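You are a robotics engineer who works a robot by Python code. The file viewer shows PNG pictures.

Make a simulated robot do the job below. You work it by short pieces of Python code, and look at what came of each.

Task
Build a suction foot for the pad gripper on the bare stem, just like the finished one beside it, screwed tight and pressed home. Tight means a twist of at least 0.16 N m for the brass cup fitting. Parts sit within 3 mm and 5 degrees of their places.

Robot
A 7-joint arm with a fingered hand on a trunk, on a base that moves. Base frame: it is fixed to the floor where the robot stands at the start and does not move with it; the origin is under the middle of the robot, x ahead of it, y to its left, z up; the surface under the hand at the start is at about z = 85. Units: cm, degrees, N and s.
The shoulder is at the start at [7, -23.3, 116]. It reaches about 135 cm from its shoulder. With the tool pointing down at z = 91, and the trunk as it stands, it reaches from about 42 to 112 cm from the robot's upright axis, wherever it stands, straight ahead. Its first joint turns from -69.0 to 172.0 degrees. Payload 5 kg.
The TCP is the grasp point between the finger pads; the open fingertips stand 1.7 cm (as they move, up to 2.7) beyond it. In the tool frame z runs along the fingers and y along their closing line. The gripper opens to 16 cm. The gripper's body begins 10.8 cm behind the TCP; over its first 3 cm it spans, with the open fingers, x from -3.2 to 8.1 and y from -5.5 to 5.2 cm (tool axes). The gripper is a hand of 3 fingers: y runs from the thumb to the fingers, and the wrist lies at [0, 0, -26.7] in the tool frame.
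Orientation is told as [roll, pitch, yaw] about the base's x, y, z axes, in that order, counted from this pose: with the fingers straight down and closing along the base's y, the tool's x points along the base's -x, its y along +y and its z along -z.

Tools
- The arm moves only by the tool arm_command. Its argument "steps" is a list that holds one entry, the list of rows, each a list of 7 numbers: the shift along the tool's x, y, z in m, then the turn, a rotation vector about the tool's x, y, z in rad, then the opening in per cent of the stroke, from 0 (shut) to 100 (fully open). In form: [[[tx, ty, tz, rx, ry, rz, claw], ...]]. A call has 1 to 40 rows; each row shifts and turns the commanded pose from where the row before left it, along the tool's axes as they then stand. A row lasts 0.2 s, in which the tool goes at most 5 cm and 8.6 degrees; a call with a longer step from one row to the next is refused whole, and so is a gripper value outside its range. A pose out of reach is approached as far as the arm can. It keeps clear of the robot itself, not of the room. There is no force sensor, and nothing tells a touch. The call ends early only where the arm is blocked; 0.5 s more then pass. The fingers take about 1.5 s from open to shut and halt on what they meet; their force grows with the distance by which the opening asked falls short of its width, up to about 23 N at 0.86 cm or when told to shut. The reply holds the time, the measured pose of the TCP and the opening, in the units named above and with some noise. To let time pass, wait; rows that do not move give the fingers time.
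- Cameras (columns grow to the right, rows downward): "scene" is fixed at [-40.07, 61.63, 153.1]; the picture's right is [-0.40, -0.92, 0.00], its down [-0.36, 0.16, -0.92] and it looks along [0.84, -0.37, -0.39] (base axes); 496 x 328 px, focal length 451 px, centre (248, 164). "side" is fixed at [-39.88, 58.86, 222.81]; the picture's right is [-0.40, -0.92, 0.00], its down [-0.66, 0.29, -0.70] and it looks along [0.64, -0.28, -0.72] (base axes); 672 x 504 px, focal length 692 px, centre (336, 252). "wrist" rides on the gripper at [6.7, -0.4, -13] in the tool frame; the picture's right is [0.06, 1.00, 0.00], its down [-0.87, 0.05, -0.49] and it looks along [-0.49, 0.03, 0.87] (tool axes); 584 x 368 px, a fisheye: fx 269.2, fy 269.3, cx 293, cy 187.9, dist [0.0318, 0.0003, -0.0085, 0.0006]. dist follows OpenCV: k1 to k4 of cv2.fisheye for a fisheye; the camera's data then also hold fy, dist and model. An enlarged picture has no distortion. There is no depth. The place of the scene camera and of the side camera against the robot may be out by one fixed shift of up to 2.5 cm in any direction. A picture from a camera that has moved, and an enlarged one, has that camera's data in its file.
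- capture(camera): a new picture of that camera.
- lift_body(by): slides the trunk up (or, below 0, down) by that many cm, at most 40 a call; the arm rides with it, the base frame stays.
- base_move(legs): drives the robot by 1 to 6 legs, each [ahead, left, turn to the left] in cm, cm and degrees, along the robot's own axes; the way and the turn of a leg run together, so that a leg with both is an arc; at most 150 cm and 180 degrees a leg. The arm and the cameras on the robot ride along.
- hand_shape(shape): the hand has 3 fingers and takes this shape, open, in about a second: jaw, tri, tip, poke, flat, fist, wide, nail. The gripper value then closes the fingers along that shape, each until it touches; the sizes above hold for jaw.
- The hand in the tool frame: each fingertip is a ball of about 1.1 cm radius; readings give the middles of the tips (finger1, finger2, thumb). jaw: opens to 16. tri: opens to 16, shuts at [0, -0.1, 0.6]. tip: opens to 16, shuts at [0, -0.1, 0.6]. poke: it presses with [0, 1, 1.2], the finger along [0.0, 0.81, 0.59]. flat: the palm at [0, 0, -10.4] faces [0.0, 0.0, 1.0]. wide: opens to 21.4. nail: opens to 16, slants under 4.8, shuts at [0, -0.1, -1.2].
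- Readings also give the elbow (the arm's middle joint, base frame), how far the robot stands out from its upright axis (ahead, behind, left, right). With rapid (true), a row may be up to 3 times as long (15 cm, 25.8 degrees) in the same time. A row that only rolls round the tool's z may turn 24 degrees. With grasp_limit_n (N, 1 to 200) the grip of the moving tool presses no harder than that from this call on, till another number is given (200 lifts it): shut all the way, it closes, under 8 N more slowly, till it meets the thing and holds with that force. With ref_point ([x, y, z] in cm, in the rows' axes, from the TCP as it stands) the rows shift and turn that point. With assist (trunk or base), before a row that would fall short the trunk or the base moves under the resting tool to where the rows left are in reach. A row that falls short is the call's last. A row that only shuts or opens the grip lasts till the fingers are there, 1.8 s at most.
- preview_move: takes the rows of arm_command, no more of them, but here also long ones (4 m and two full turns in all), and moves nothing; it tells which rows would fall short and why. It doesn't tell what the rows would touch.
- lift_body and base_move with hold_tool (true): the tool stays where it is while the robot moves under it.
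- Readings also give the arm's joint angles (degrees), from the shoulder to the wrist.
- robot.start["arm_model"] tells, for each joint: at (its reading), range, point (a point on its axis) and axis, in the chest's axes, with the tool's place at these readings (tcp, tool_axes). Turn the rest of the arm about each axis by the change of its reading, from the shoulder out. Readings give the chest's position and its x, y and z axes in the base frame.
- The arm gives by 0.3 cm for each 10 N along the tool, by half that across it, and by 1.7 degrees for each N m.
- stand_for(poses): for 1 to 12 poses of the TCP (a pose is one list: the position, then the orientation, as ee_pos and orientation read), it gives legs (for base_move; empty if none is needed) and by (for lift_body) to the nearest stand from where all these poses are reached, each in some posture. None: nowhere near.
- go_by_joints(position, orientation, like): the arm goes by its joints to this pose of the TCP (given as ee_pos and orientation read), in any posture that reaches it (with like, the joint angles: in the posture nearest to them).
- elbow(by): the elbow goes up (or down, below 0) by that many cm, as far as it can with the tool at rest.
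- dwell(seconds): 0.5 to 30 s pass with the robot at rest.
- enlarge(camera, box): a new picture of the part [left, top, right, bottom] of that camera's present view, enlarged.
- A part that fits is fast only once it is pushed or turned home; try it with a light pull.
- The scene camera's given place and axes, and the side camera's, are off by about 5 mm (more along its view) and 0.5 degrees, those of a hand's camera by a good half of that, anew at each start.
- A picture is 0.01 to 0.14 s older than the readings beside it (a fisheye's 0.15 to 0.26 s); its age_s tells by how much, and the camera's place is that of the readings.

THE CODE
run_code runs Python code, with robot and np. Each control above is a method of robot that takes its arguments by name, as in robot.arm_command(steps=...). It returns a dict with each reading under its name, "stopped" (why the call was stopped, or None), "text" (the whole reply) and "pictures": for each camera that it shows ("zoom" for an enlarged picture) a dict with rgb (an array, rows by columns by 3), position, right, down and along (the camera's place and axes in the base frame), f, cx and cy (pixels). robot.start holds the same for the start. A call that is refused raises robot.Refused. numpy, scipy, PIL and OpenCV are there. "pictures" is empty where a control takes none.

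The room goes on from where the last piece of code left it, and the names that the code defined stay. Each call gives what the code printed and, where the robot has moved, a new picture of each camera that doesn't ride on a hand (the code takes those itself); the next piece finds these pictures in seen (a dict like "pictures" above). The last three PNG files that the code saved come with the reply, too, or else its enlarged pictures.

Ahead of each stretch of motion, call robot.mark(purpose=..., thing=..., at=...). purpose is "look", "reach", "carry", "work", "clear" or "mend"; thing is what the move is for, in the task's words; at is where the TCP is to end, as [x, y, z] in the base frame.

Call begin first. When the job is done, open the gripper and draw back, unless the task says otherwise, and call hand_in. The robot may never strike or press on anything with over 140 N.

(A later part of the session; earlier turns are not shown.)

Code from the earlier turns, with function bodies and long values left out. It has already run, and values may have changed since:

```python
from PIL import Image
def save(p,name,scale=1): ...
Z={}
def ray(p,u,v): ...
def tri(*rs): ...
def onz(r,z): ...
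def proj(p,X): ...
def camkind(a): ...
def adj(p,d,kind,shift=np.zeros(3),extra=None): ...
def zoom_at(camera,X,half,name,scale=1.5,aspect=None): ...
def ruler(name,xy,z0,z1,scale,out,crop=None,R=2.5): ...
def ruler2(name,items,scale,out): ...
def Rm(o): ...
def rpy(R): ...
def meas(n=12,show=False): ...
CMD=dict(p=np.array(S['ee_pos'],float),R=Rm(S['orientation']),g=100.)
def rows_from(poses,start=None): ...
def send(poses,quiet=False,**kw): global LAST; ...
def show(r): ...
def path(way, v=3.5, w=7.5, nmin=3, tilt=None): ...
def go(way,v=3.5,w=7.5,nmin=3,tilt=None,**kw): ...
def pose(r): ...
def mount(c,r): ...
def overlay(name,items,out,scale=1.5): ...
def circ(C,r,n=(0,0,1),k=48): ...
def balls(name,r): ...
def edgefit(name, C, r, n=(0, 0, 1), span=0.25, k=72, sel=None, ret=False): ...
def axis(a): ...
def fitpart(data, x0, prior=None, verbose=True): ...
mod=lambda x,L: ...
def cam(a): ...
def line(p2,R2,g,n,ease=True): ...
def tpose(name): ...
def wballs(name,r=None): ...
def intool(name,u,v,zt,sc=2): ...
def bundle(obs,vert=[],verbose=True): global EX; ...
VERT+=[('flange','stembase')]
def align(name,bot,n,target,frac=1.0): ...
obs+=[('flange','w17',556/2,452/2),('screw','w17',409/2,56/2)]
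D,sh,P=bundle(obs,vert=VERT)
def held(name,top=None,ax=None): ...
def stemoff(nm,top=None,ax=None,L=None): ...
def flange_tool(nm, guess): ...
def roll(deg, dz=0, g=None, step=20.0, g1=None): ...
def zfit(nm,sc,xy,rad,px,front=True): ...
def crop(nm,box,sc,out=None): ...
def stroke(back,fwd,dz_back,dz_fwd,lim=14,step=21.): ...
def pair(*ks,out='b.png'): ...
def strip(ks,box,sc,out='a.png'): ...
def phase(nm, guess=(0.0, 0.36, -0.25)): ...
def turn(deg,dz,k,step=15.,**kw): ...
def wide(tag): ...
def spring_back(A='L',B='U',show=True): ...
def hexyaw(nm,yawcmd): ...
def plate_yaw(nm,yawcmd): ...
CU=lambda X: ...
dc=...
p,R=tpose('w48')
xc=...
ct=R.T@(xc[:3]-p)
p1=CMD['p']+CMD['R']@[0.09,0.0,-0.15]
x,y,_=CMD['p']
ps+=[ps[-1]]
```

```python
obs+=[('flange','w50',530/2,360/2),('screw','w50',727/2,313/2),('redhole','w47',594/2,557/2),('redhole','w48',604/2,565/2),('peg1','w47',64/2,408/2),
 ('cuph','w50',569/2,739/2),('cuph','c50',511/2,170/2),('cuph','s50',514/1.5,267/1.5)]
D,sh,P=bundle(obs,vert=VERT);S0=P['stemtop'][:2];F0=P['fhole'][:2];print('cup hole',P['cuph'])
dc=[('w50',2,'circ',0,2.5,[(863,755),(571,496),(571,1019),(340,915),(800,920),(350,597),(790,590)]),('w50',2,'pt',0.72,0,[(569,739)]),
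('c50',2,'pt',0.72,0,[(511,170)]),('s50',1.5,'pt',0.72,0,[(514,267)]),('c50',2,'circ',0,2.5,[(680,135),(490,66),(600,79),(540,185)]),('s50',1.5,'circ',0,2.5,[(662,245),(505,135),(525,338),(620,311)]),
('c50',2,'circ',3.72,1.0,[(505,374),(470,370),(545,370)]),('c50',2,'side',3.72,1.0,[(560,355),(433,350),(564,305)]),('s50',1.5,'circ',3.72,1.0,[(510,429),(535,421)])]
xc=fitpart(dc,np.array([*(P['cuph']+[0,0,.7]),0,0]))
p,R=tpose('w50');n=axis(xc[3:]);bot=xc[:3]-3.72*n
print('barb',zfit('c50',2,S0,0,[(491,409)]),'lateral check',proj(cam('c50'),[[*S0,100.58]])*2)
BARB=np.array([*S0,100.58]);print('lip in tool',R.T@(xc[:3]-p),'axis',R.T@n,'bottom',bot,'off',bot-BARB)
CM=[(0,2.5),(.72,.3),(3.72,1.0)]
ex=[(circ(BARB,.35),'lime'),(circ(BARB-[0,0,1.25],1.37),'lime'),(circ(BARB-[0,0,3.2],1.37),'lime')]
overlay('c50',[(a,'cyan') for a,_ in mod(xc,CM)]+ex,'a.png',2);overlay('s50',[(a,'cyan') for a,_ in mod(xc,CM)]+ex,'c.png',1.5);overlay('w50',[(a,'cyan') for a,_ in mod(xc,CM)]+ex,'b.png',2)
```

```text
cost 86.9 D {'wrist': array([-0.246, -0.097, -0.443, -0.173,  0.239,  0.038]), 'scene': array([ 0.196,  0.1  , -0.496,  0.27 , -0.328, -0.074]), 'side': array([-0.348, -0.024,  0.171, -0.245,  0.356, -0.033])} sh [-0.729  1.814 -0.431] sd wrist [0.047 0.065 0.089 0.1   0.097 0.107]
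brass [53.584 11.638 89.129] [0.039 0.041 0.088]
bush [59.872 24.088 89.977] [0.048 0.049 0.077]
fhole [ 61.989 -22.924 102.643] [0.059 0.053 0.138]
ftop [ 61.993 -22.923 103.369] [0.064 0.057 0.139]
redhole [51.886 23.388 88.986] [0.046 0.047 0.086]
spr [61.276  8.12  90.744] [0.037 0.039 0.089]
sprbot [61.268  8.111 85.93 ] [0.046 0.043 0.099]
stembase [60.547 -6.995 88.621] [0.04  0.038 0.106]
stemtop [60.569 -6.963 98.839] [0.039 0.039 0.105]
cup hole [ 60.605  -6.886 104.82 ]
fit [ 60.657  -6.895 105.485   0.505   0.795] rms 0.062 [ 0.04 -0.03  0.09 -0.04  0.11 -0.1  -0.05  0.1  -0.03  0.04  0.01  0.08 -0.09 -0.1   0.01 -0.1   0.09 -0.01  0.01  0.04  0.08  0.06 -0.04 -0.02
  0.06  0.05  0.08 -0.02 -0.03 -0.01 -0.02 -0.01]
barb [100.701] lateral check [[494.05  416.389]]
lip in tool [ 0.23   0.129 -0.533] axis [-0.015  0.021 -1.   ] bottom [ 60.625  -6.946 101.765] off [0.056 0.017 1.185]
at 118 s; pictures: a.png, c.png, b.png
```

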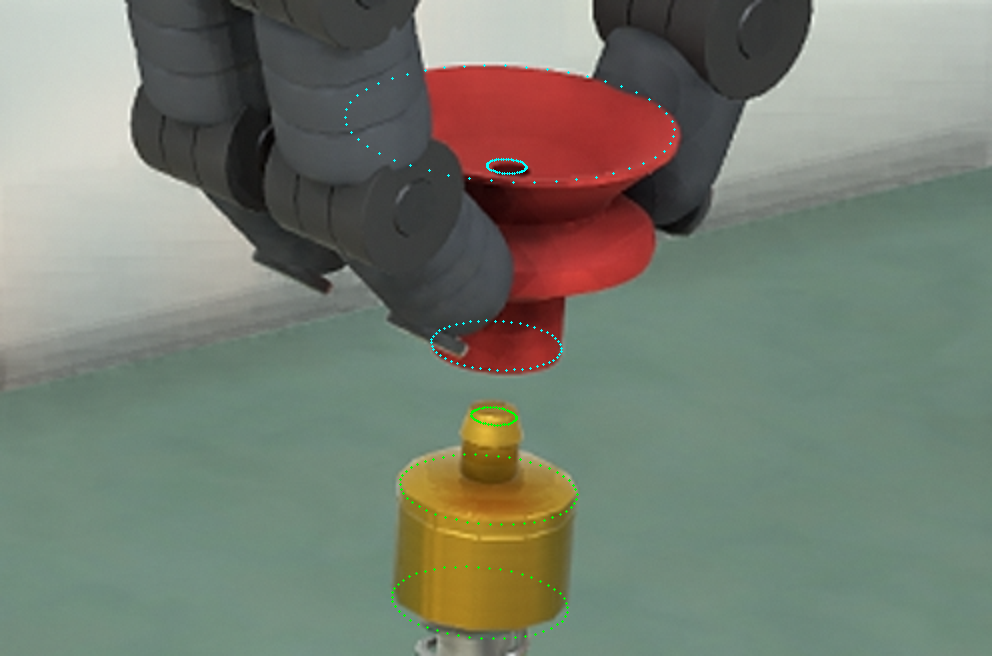

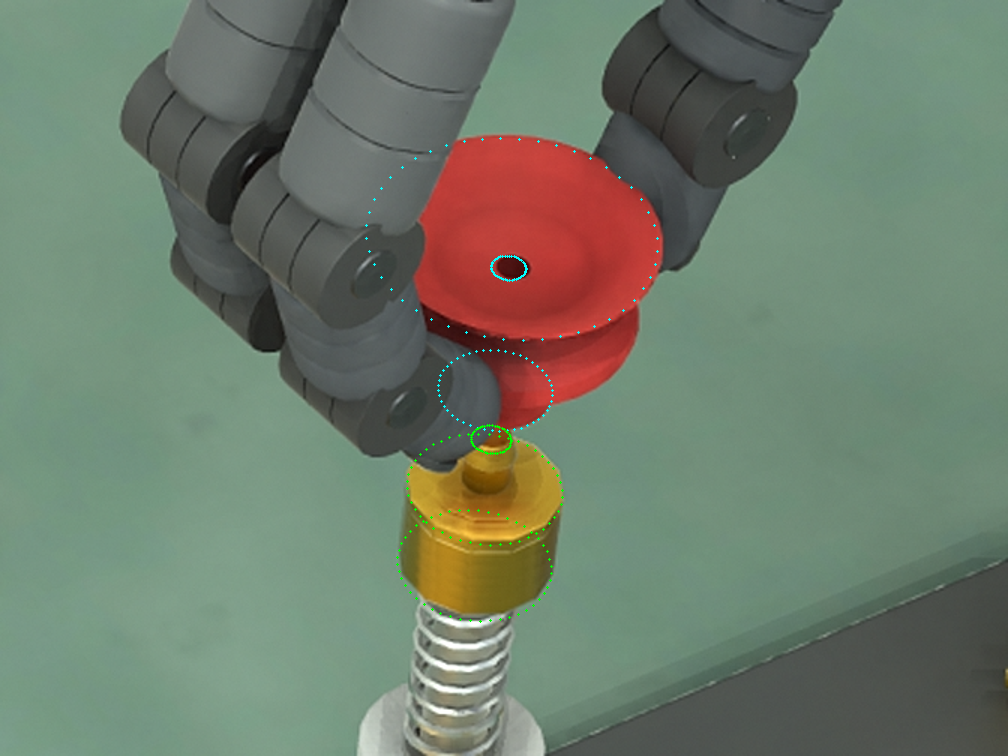

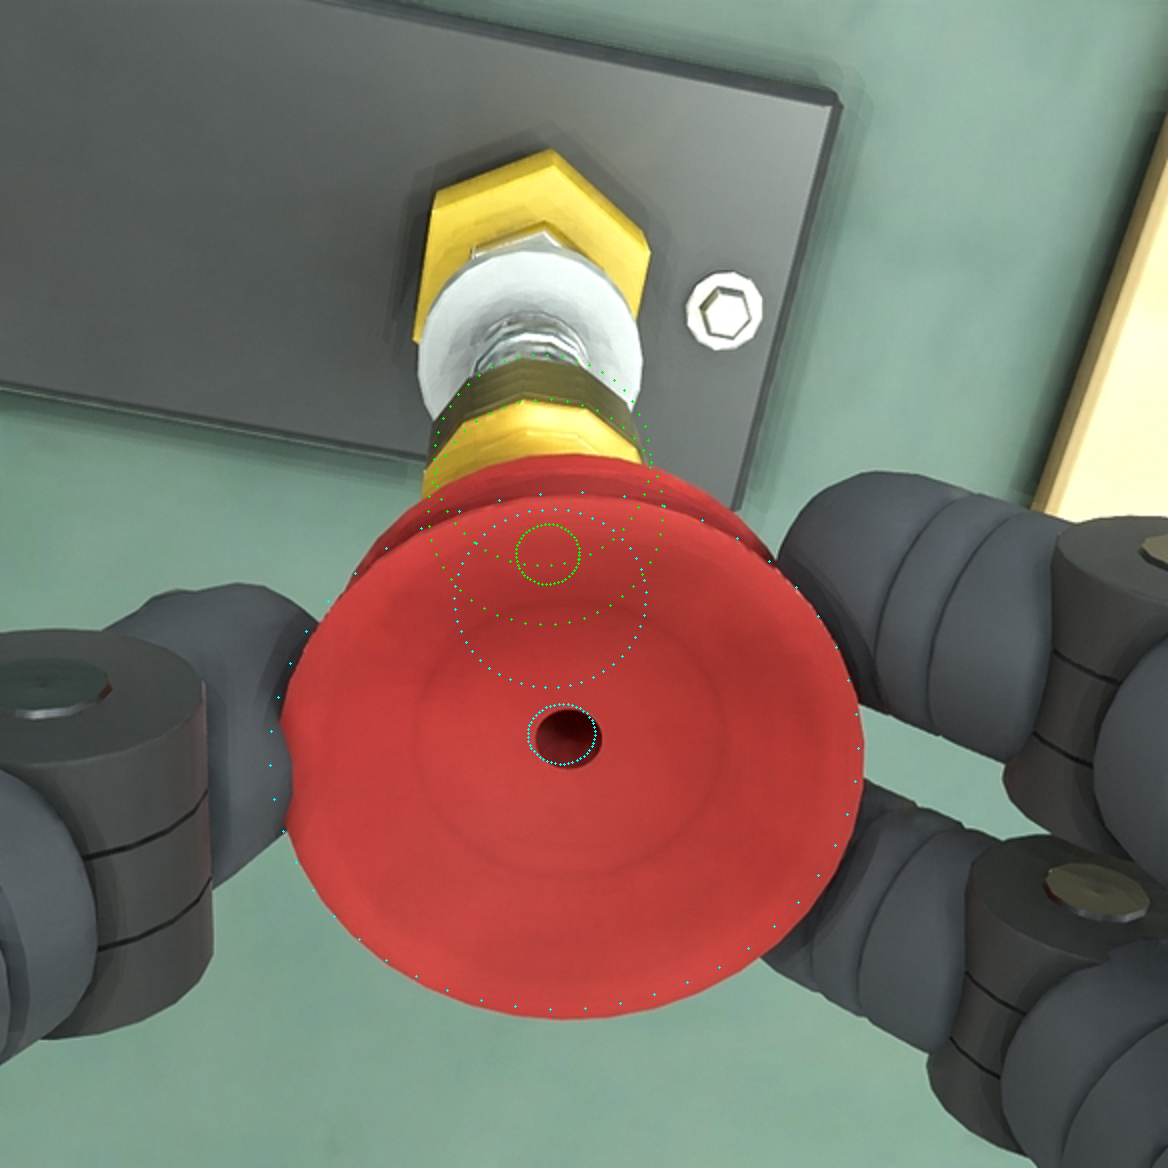

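```python
q=CMD['p']+[-0.06,0.0,0];Rc=CMD['R'].copy()
r=send([(q+[0,0,-dz],Rc,0) for dz in (0.3,0.7,1.0,1.25,1.45,1.45,1.45)])
zoom_at('scene',[60.57,-6.9,102],26,'c51',2)
Z['w51']=robot.enlarge(camera='wrist',box=[215,70,385,240])['pictures']['zoom'];pair('w50','w51')
zoom_at('side',[60.57,-6.9,102],36,'s51',1.5)
```

```text
t 119.6 pos [60.83, -7.13, 103.48] ori [0.1, -0.1, 11.9] w 3.67 | cmd [ 60.84  -7.2  103.55] [ 0.  0. 12.] 
 tips [[1.5, 2.77, 0.54], [-1.53, 2.77, 0.6], [-0.04, -3.03, 0.46]] q [134.7, 27.4, -115.7, 121.9, -66.3, 31.1, 80.2]
["joints allow a turn about the tool's z of: [90.0, -260.0]"]
at 120 s; pictures: scene, side, c51.png, b.png, s51.png
```

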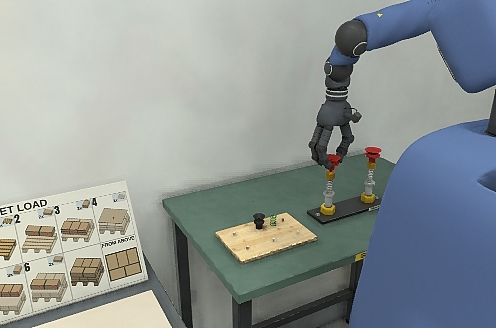

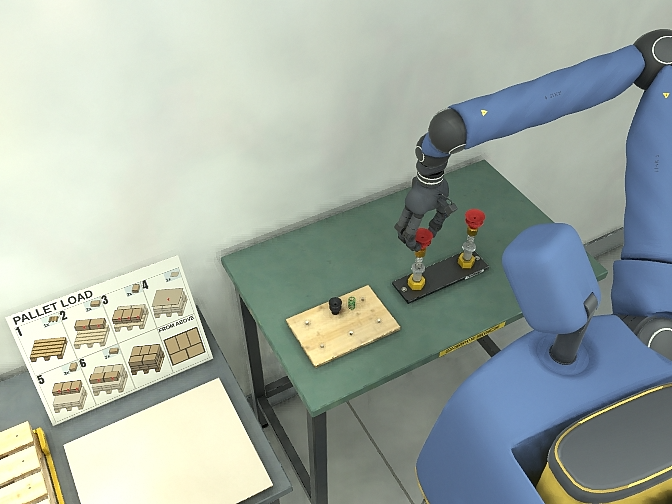

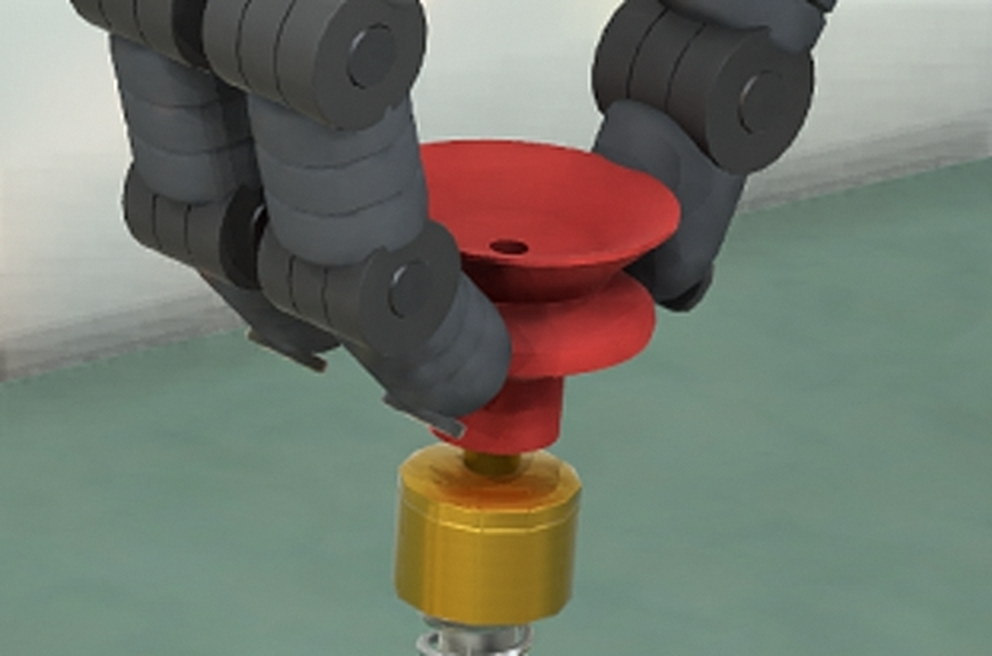

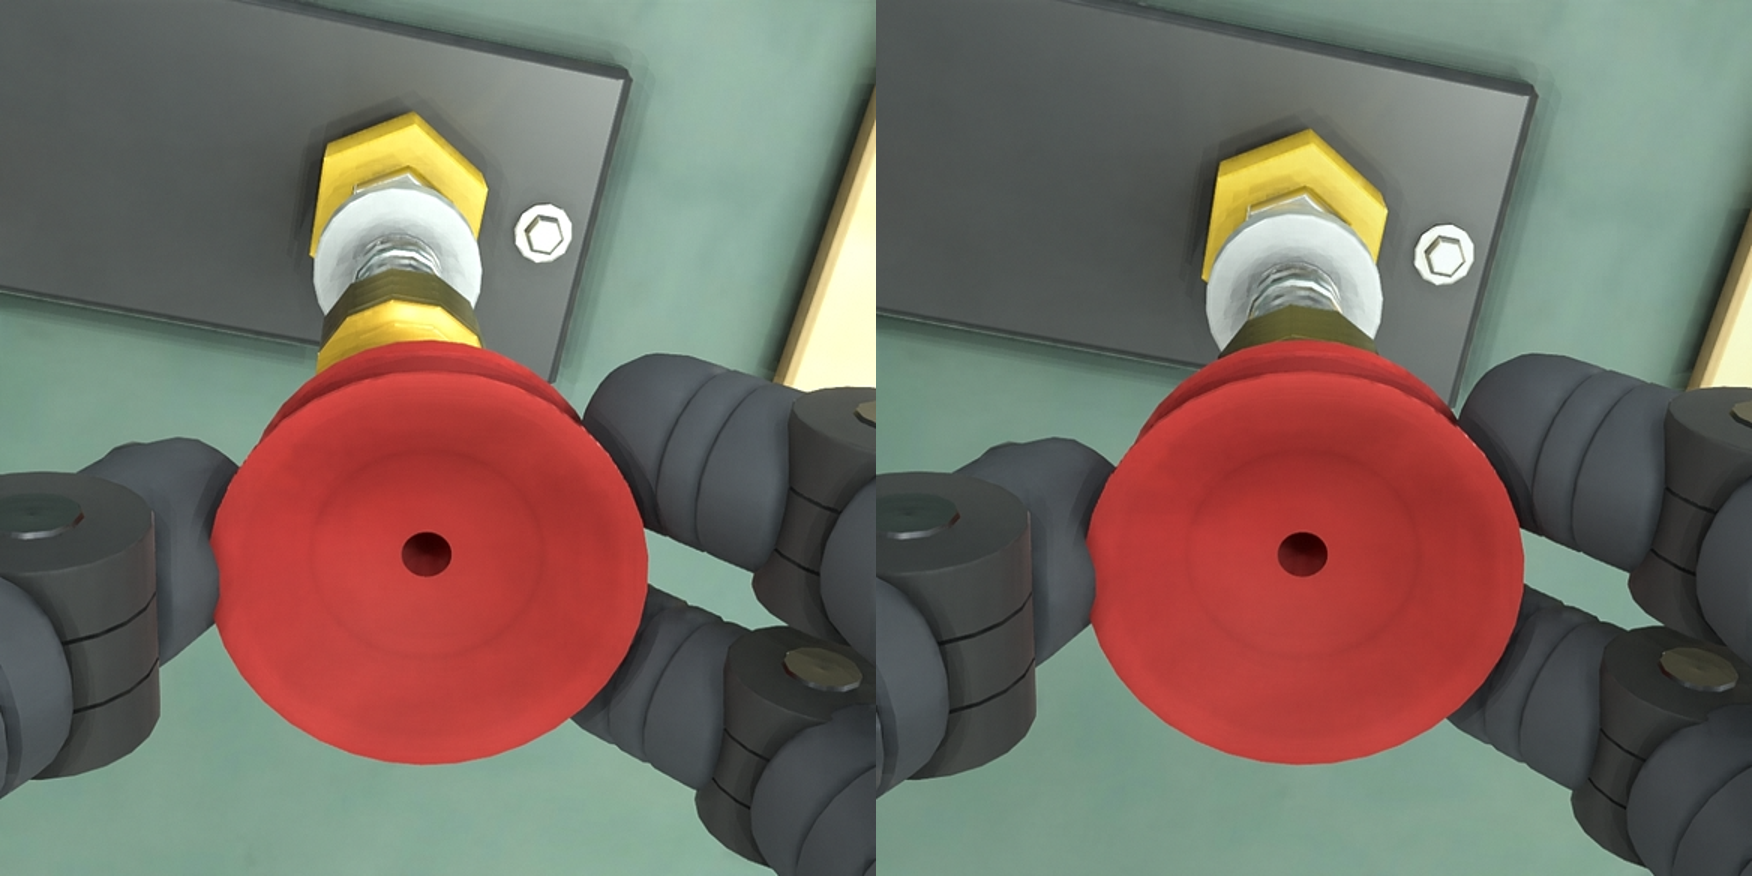

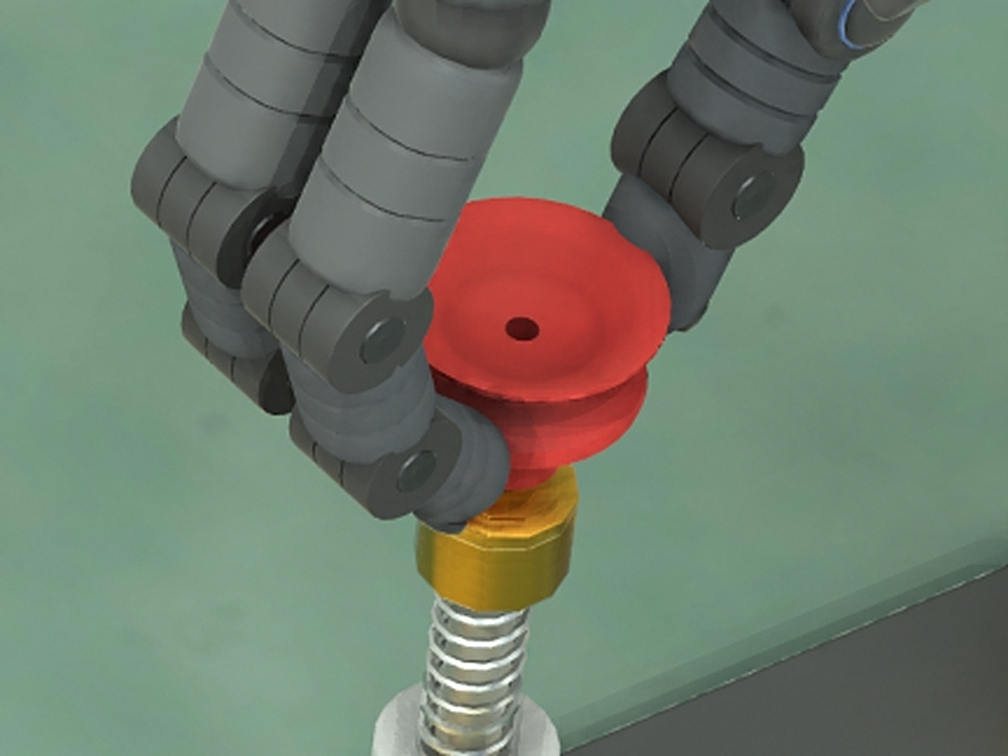

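```python
robot.mark(purpose='work',thing='red suction cup',at=[60.8,-7.1,102.5])
q=CMD['p'].copy()
r=send([(q+[0,0,-dz],Rc,0) for dz in (0.1,0.3,0.5,0.7,0.9,1.1,1.3,1.3,1.3)],grasp_limit_n=200)
zoom_at('scene',[60.57,-6.9,102],26,'c52',2)
Z['w52']=robot.enlarge(camera='wrist',box=[215,70,385,240])['pictures']['zoom'];pair('w51','w52')
```

```text
t 121.6 pos [60.88, -6.97, 102.74] ori [-0.1, -0.3, 11.9] w 3.6 | cmd [ 60.84  -7.2  102.25] [ 0.  0. 12.] 
 tips [[1.5, 2.77, 0.54], [-1.53, 2.77, 0.6], [0.06, -2.89, 0.46]] q [134.0, 27.3, -115.7, 121.9, -66.3, 30.3, 80.3]
["joints allow a turn about the tool's z of: [90.0, -260.0]"]
at 122 s; pictures: scene, side, c52.png, b.png
```

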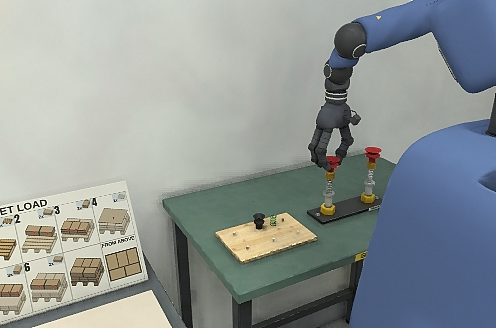

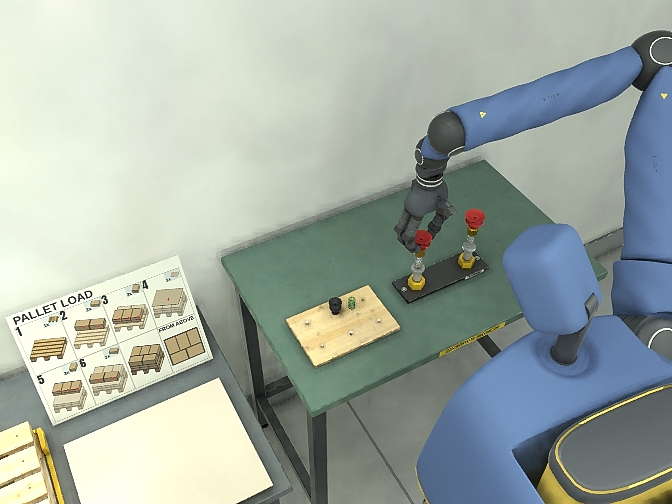

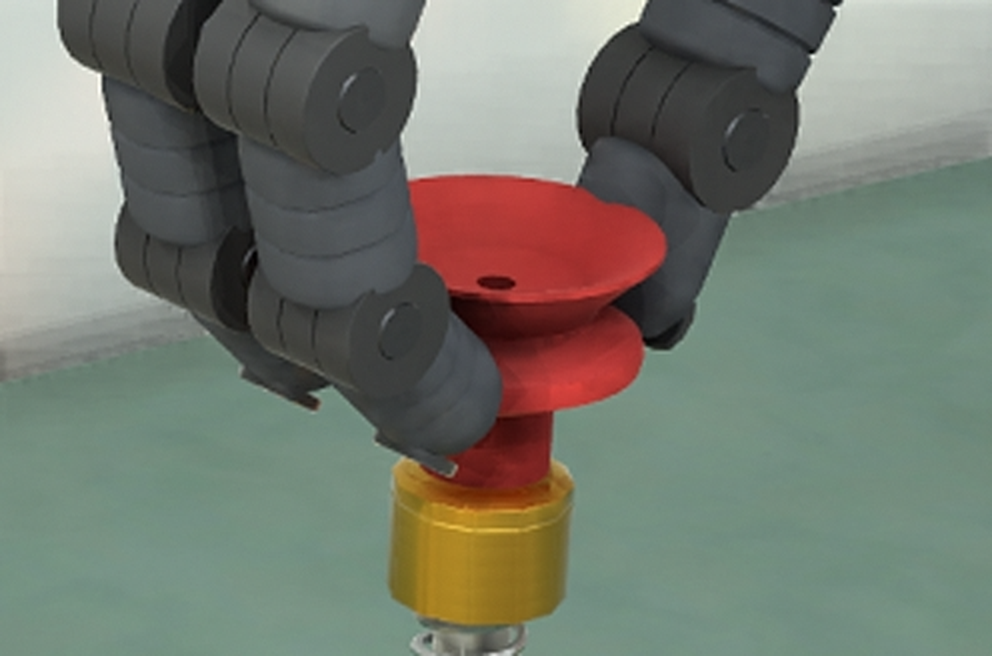

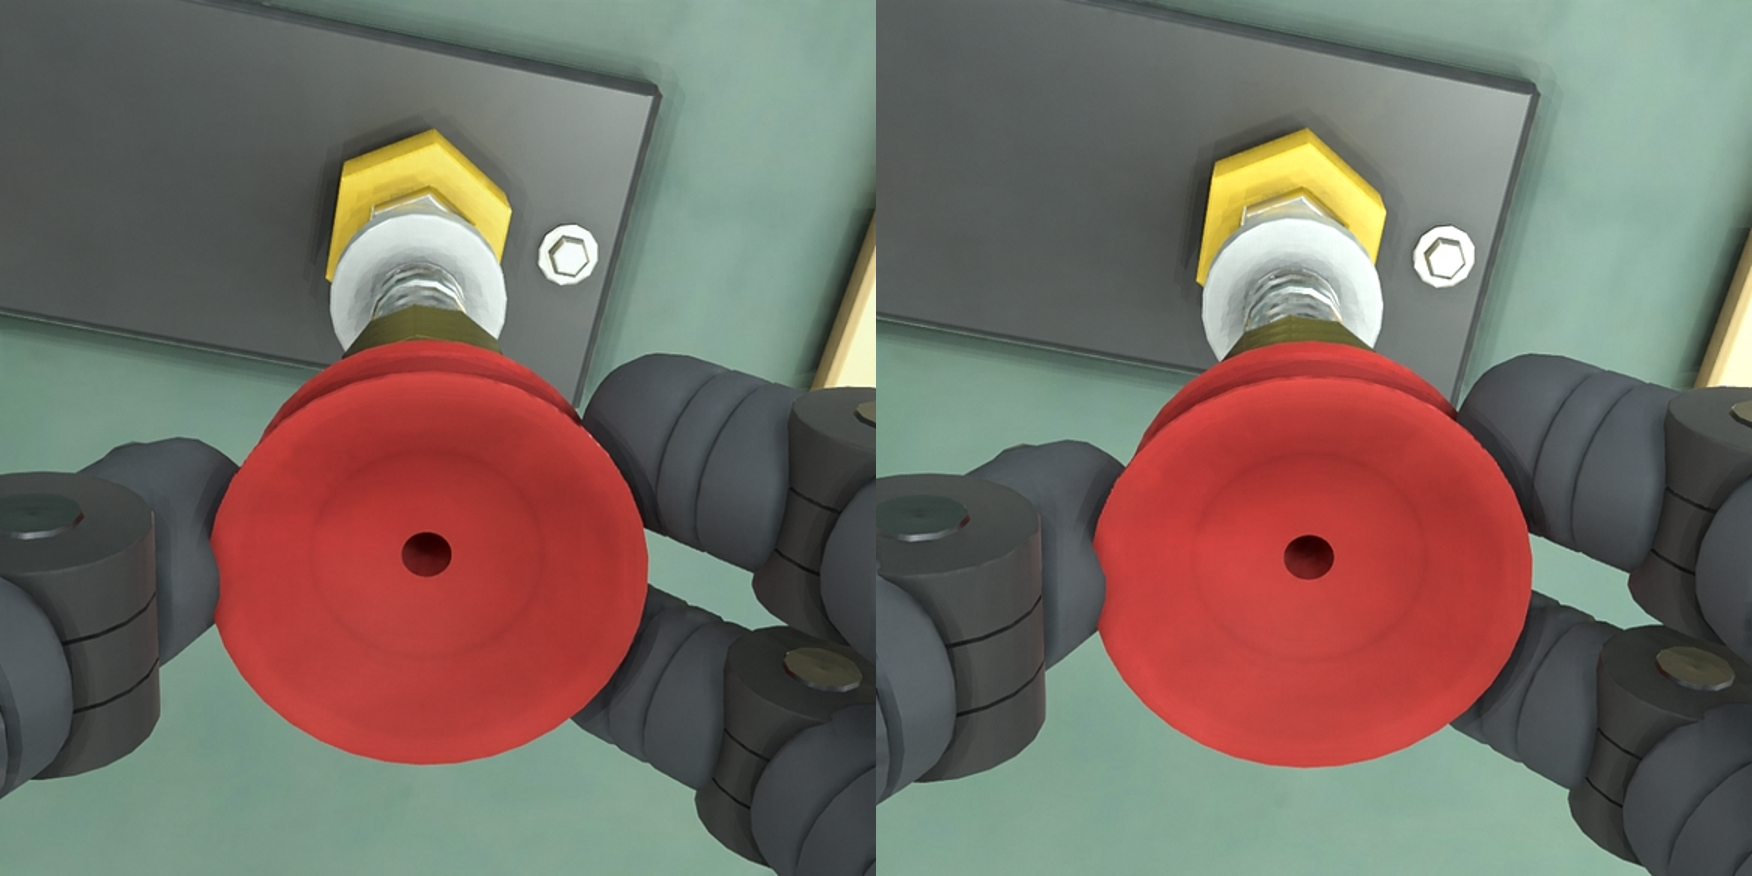

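```python
zoom_at('scene',[*F0,100.3],26,'c_f4',2)
a=crop('c52',(380,390,600,650),6);b=crop('c_f4',(390,290,610,550),6)
c=Image.new('RGB',(a.width+b.width,a.height));c.paste(a,(0,0));c.paste(b,(a.width,0));c.save('a.png')
```

```text
at 122 s; pictures: c_f4.png, a.png
```

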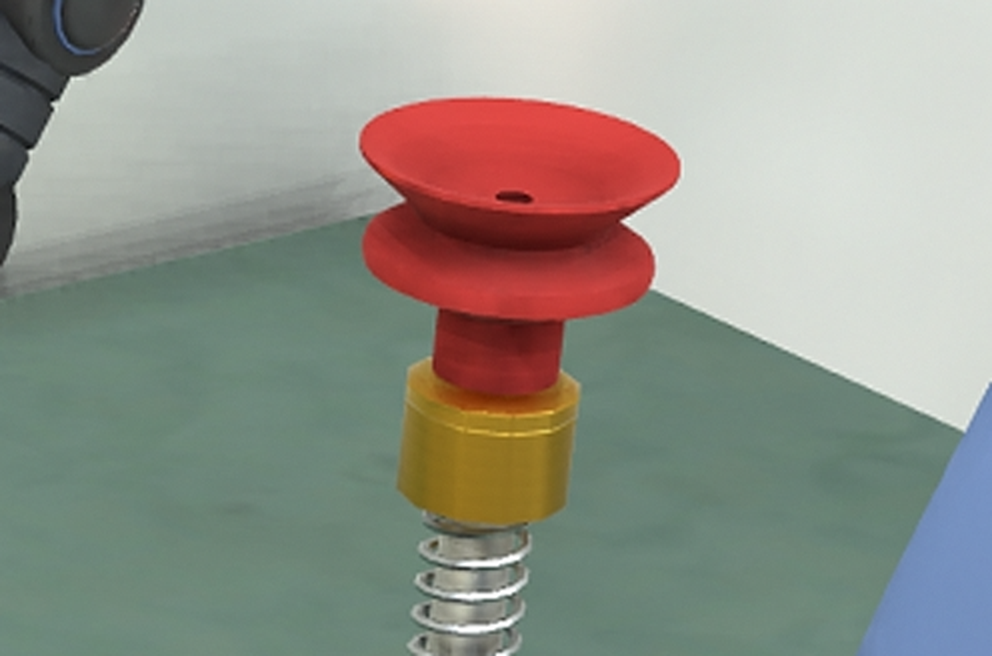

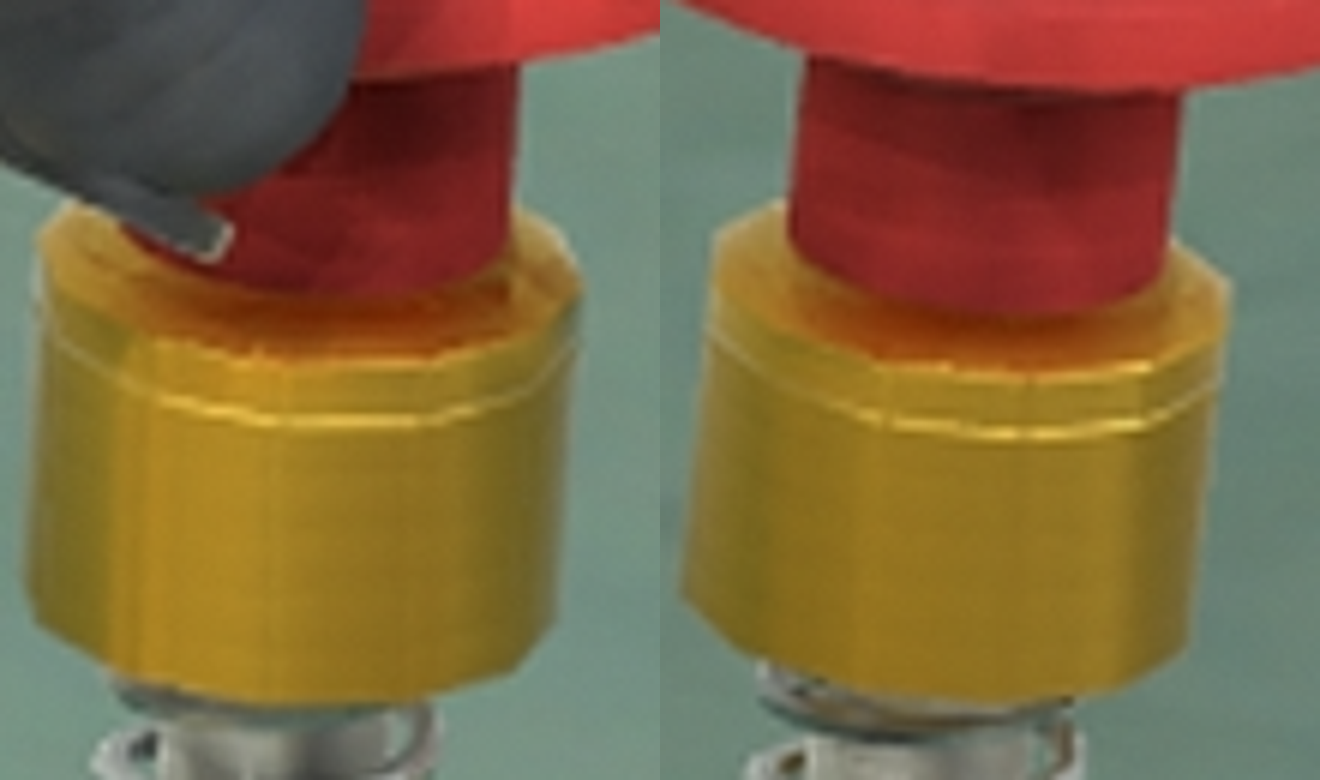

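```python
q=CMD['p'].copy()
r=send([(q+[0,0,-dz],Rc,0) for dz in (0.2,0.4,0.55,0.55,0.55)])
zoom_at('scene',[60.57,-6.9,102],26,'c53',2)
strip(['c52','c53'],(380,390,600,650),6)
Z['w53']=robot.enlarge(camera='wrist',box=[215,70,385,240])['pictures']['zoom'];pair('w52','w53')
```

```text
t 122.8 pos [60.99, -7.01, 102.74] ori [0.0, -0.4, 11.9] w 3.69 | cmd [ 60.84  -7.2  101.7 ] [ 0.  0. 12.] 
 tips [[1.5, 2.77, 0.54], [-1.53, 2.77, 0.6], [0.06, -2.89, 0.46]] q [133.8, 27.3, -115.7, 121.9, -66.3, 30.1, 80.3]
["joints allow a turn about the tool's z of: [90.0, -260.0]"]
at 123 s; pictures: scene, side, c53.png, a.png, b.png
```

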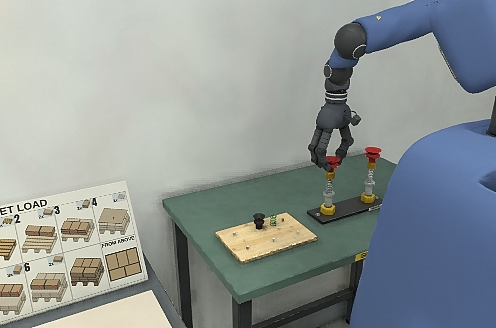

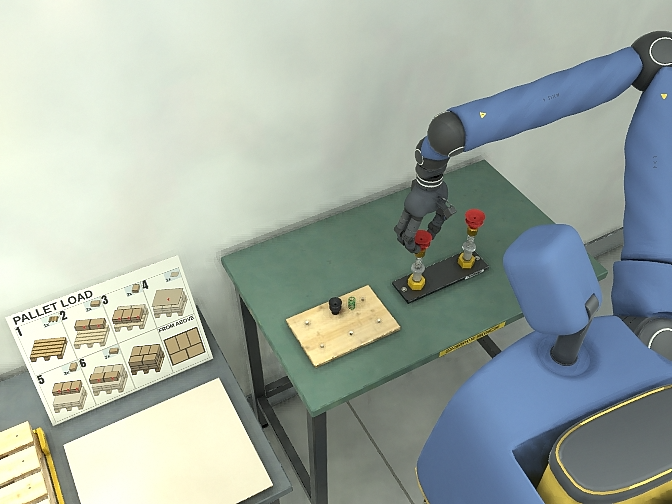

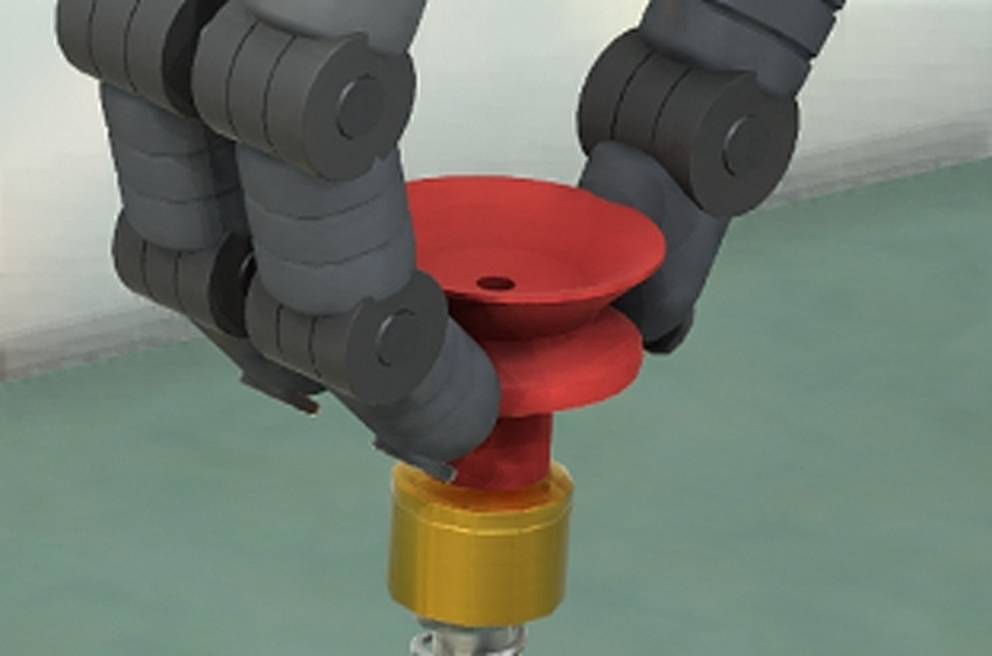

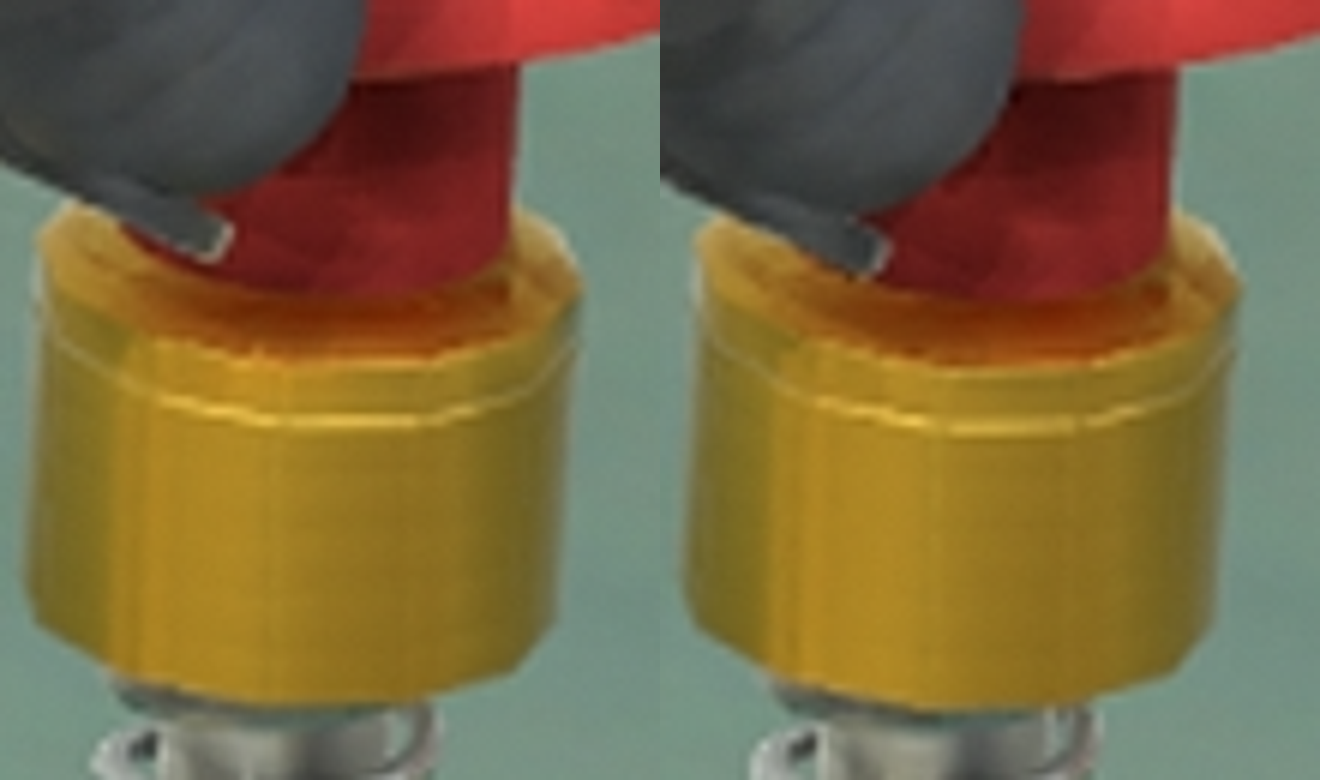

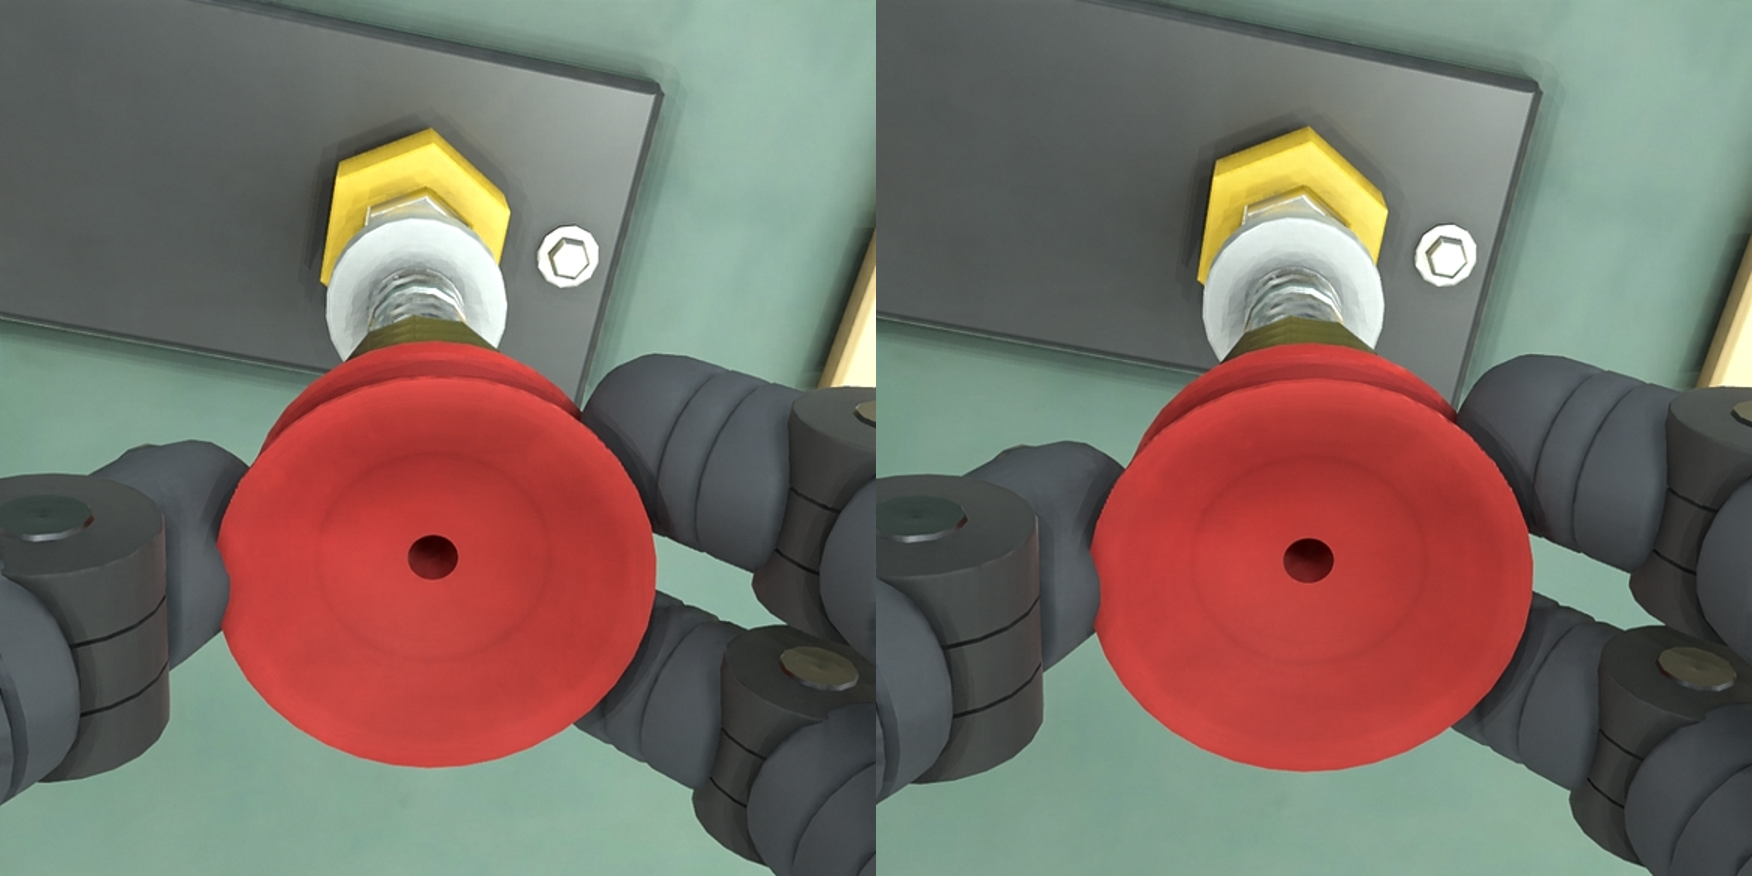

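```python
q=CMD['p'].copy()
r=send([(np.array([q[0],q[1],z]),Rc,0) for z in (102.1,102.6,102.95,103.15,103.15,103.15)])
zoom_at('scene',[60.57,-6.9,102],26,'c54',2)
zoom_at('scene',[60.57,-6.9,92],30,'c54b',2)
strip(['c53','c54'],(380,370,600,650),6)
```

```text
t 124.0 pos [60.79, -7.11, 102.94] ori [0.0, -0.2, 11.9] w 3.64 | cmd [ 60.84  -7.2  103.15] [ 0.  0. 12.] 
 tips [[1.5, 2.77, 0.54], [-1.53, 2.77, 0.6], [0.06, -2.89, 0.46]] q [134.5, 27.3, -116.0, 122.1, -65.9, 30.7, 80.5]
["joints allow a turn about the tool's z of: [90.0, -260.0]"]
at 124 s; pictures: scene, side, c54.png, c54b.png, a.png
```

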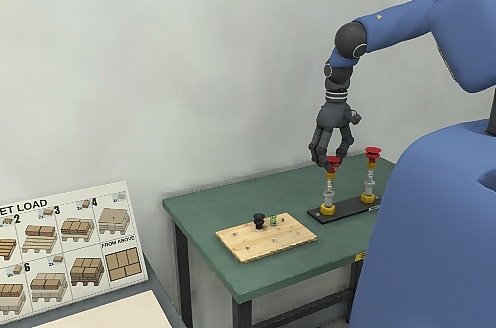

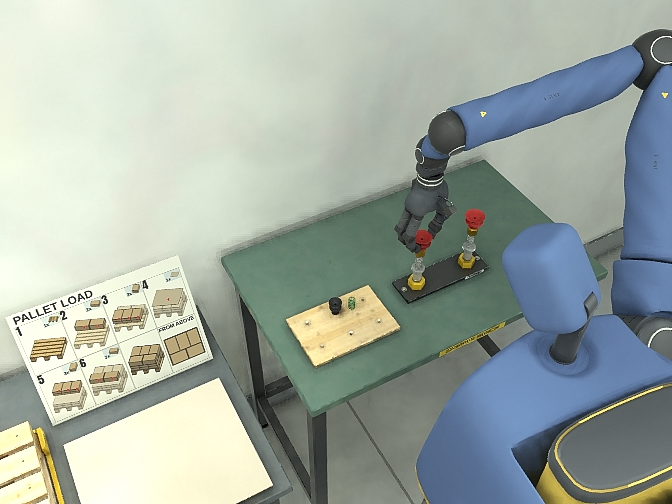

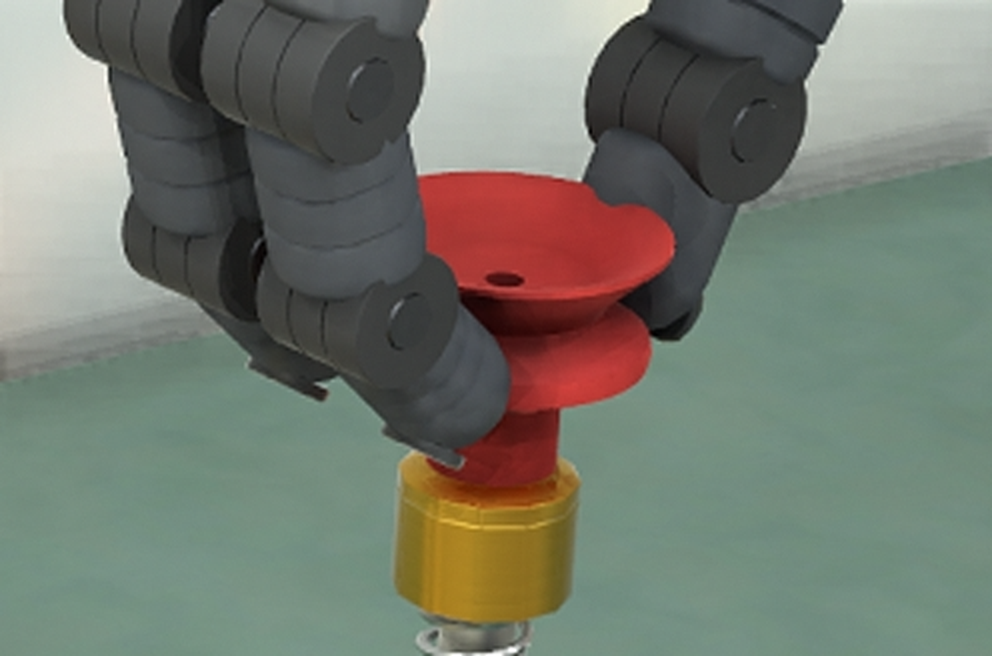

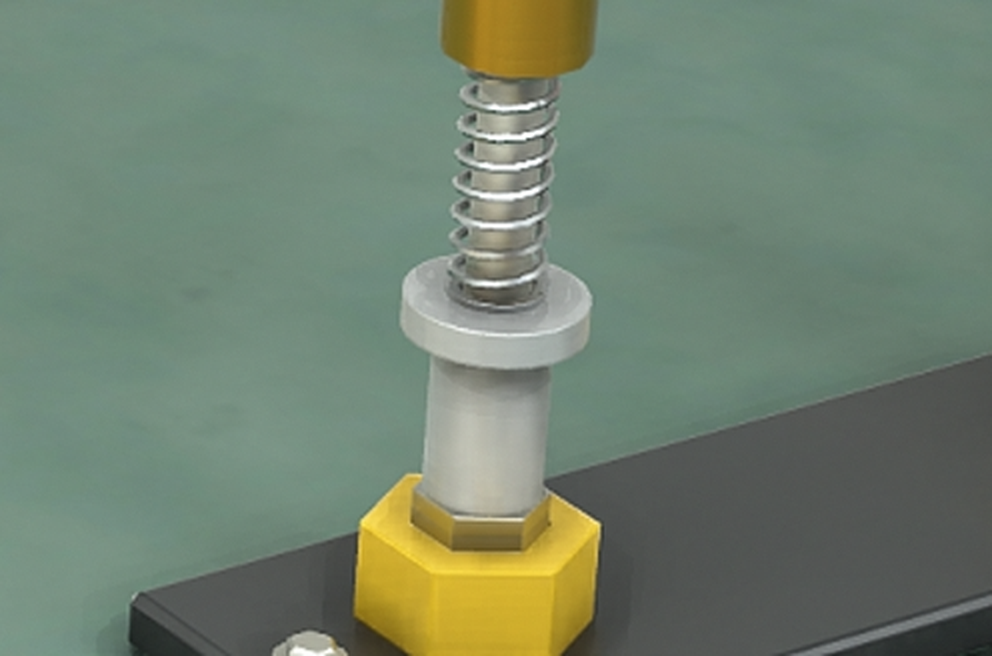

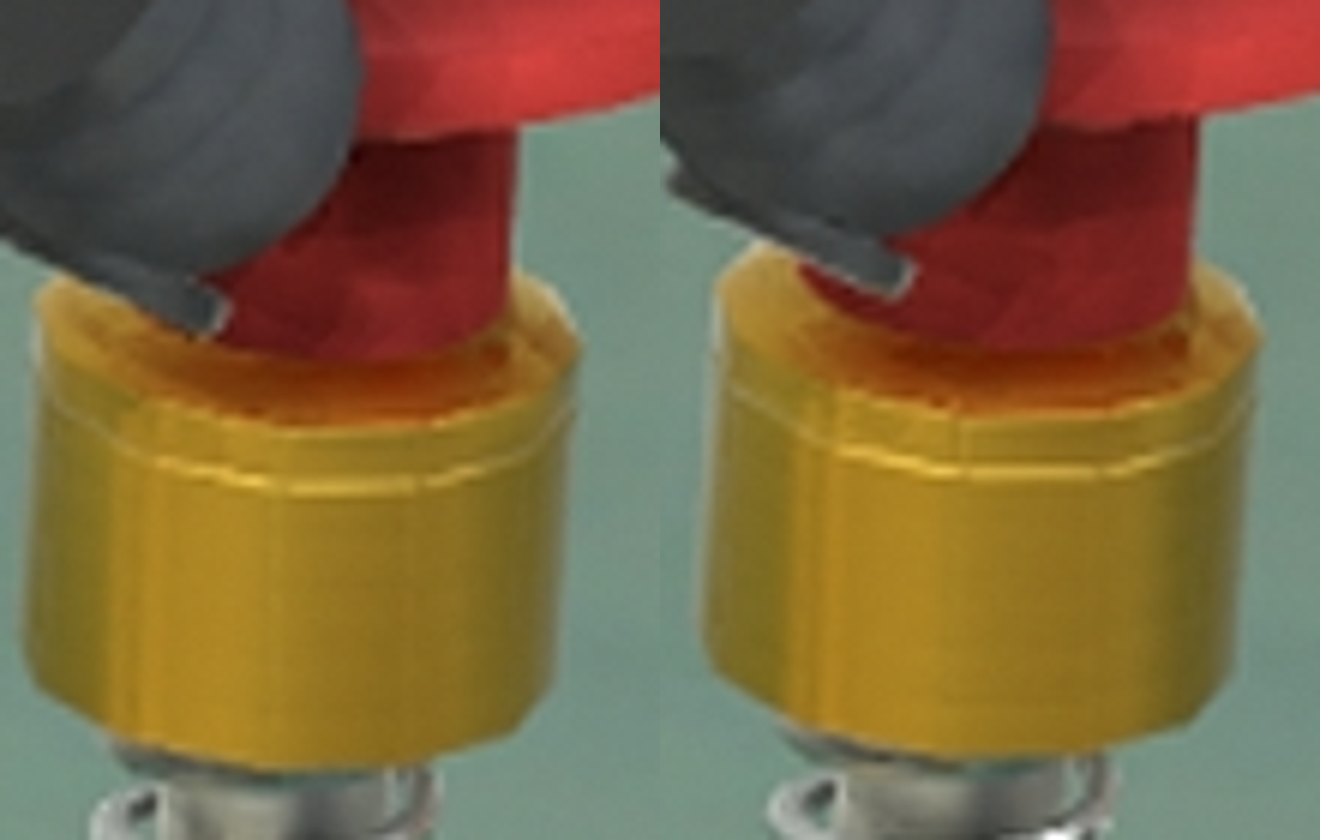

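```python
robot.mark(purpose='clear',thing='red suction cup',at=[60.8,-7.2,116])
x,y,_=CMD['p']
r=send([(np.array([x,y,102.95]),Rc,0),(np.array([x,y,102.85]),Rc,0),(np.array([x,y,102.85]),Rc,44)],quiet=True)
ps,yw=path([([x,y,107],12,50),([x,y,116],12,80)],v=3.0);ps+=[ps[-1]];r=send(ps)
Z['c_end']=robot.enlarge(camera='scene',box=[300,140,400,222])['pictures']['zoom'];save(Z['c_end'],'a.png',3)
Z['s_end']=robot.enlarge(camera='side',box=[275,195,515,375])['pictures']['zoom'];save(Z['s_end'],'b.png',2)
zoom_at('scene',[*S0,100.3],26,'c55',2)
a=crop('c55',(330,0,700,656),3);b=crop('c_f4',(330,0,700,656),3)
c=Image.new('RGB',(a.width+b.width,a.height));c.paste(a,(0,0));c.paste(b,(a.width,0));c.save('c.png')
save(Z['c_end'],'a.png',3);save(Z['s_end'],'b.png',2)
```

```text
t 127.8 pos [60.84, -6.95, 115.96] ori [0.0, -0.2, 11.9] w 12.81 | cmd [ 60.84  -7.2  116.  ] [ 0.  0. 12.] 
 tips [[1.53, 7.46, 0.68], [-1.53, 7.5, 0.67], [0.0, -7.59, 0.49]] q [143.3, 26.7, -113.4, 115.3, -72.3, 43.1, 73.6]
["joints allow a turn about the tool's z of: [100.0, -250.0]"]
at 128 s; pictures: scene, side, c.png, a.png, b.png
```

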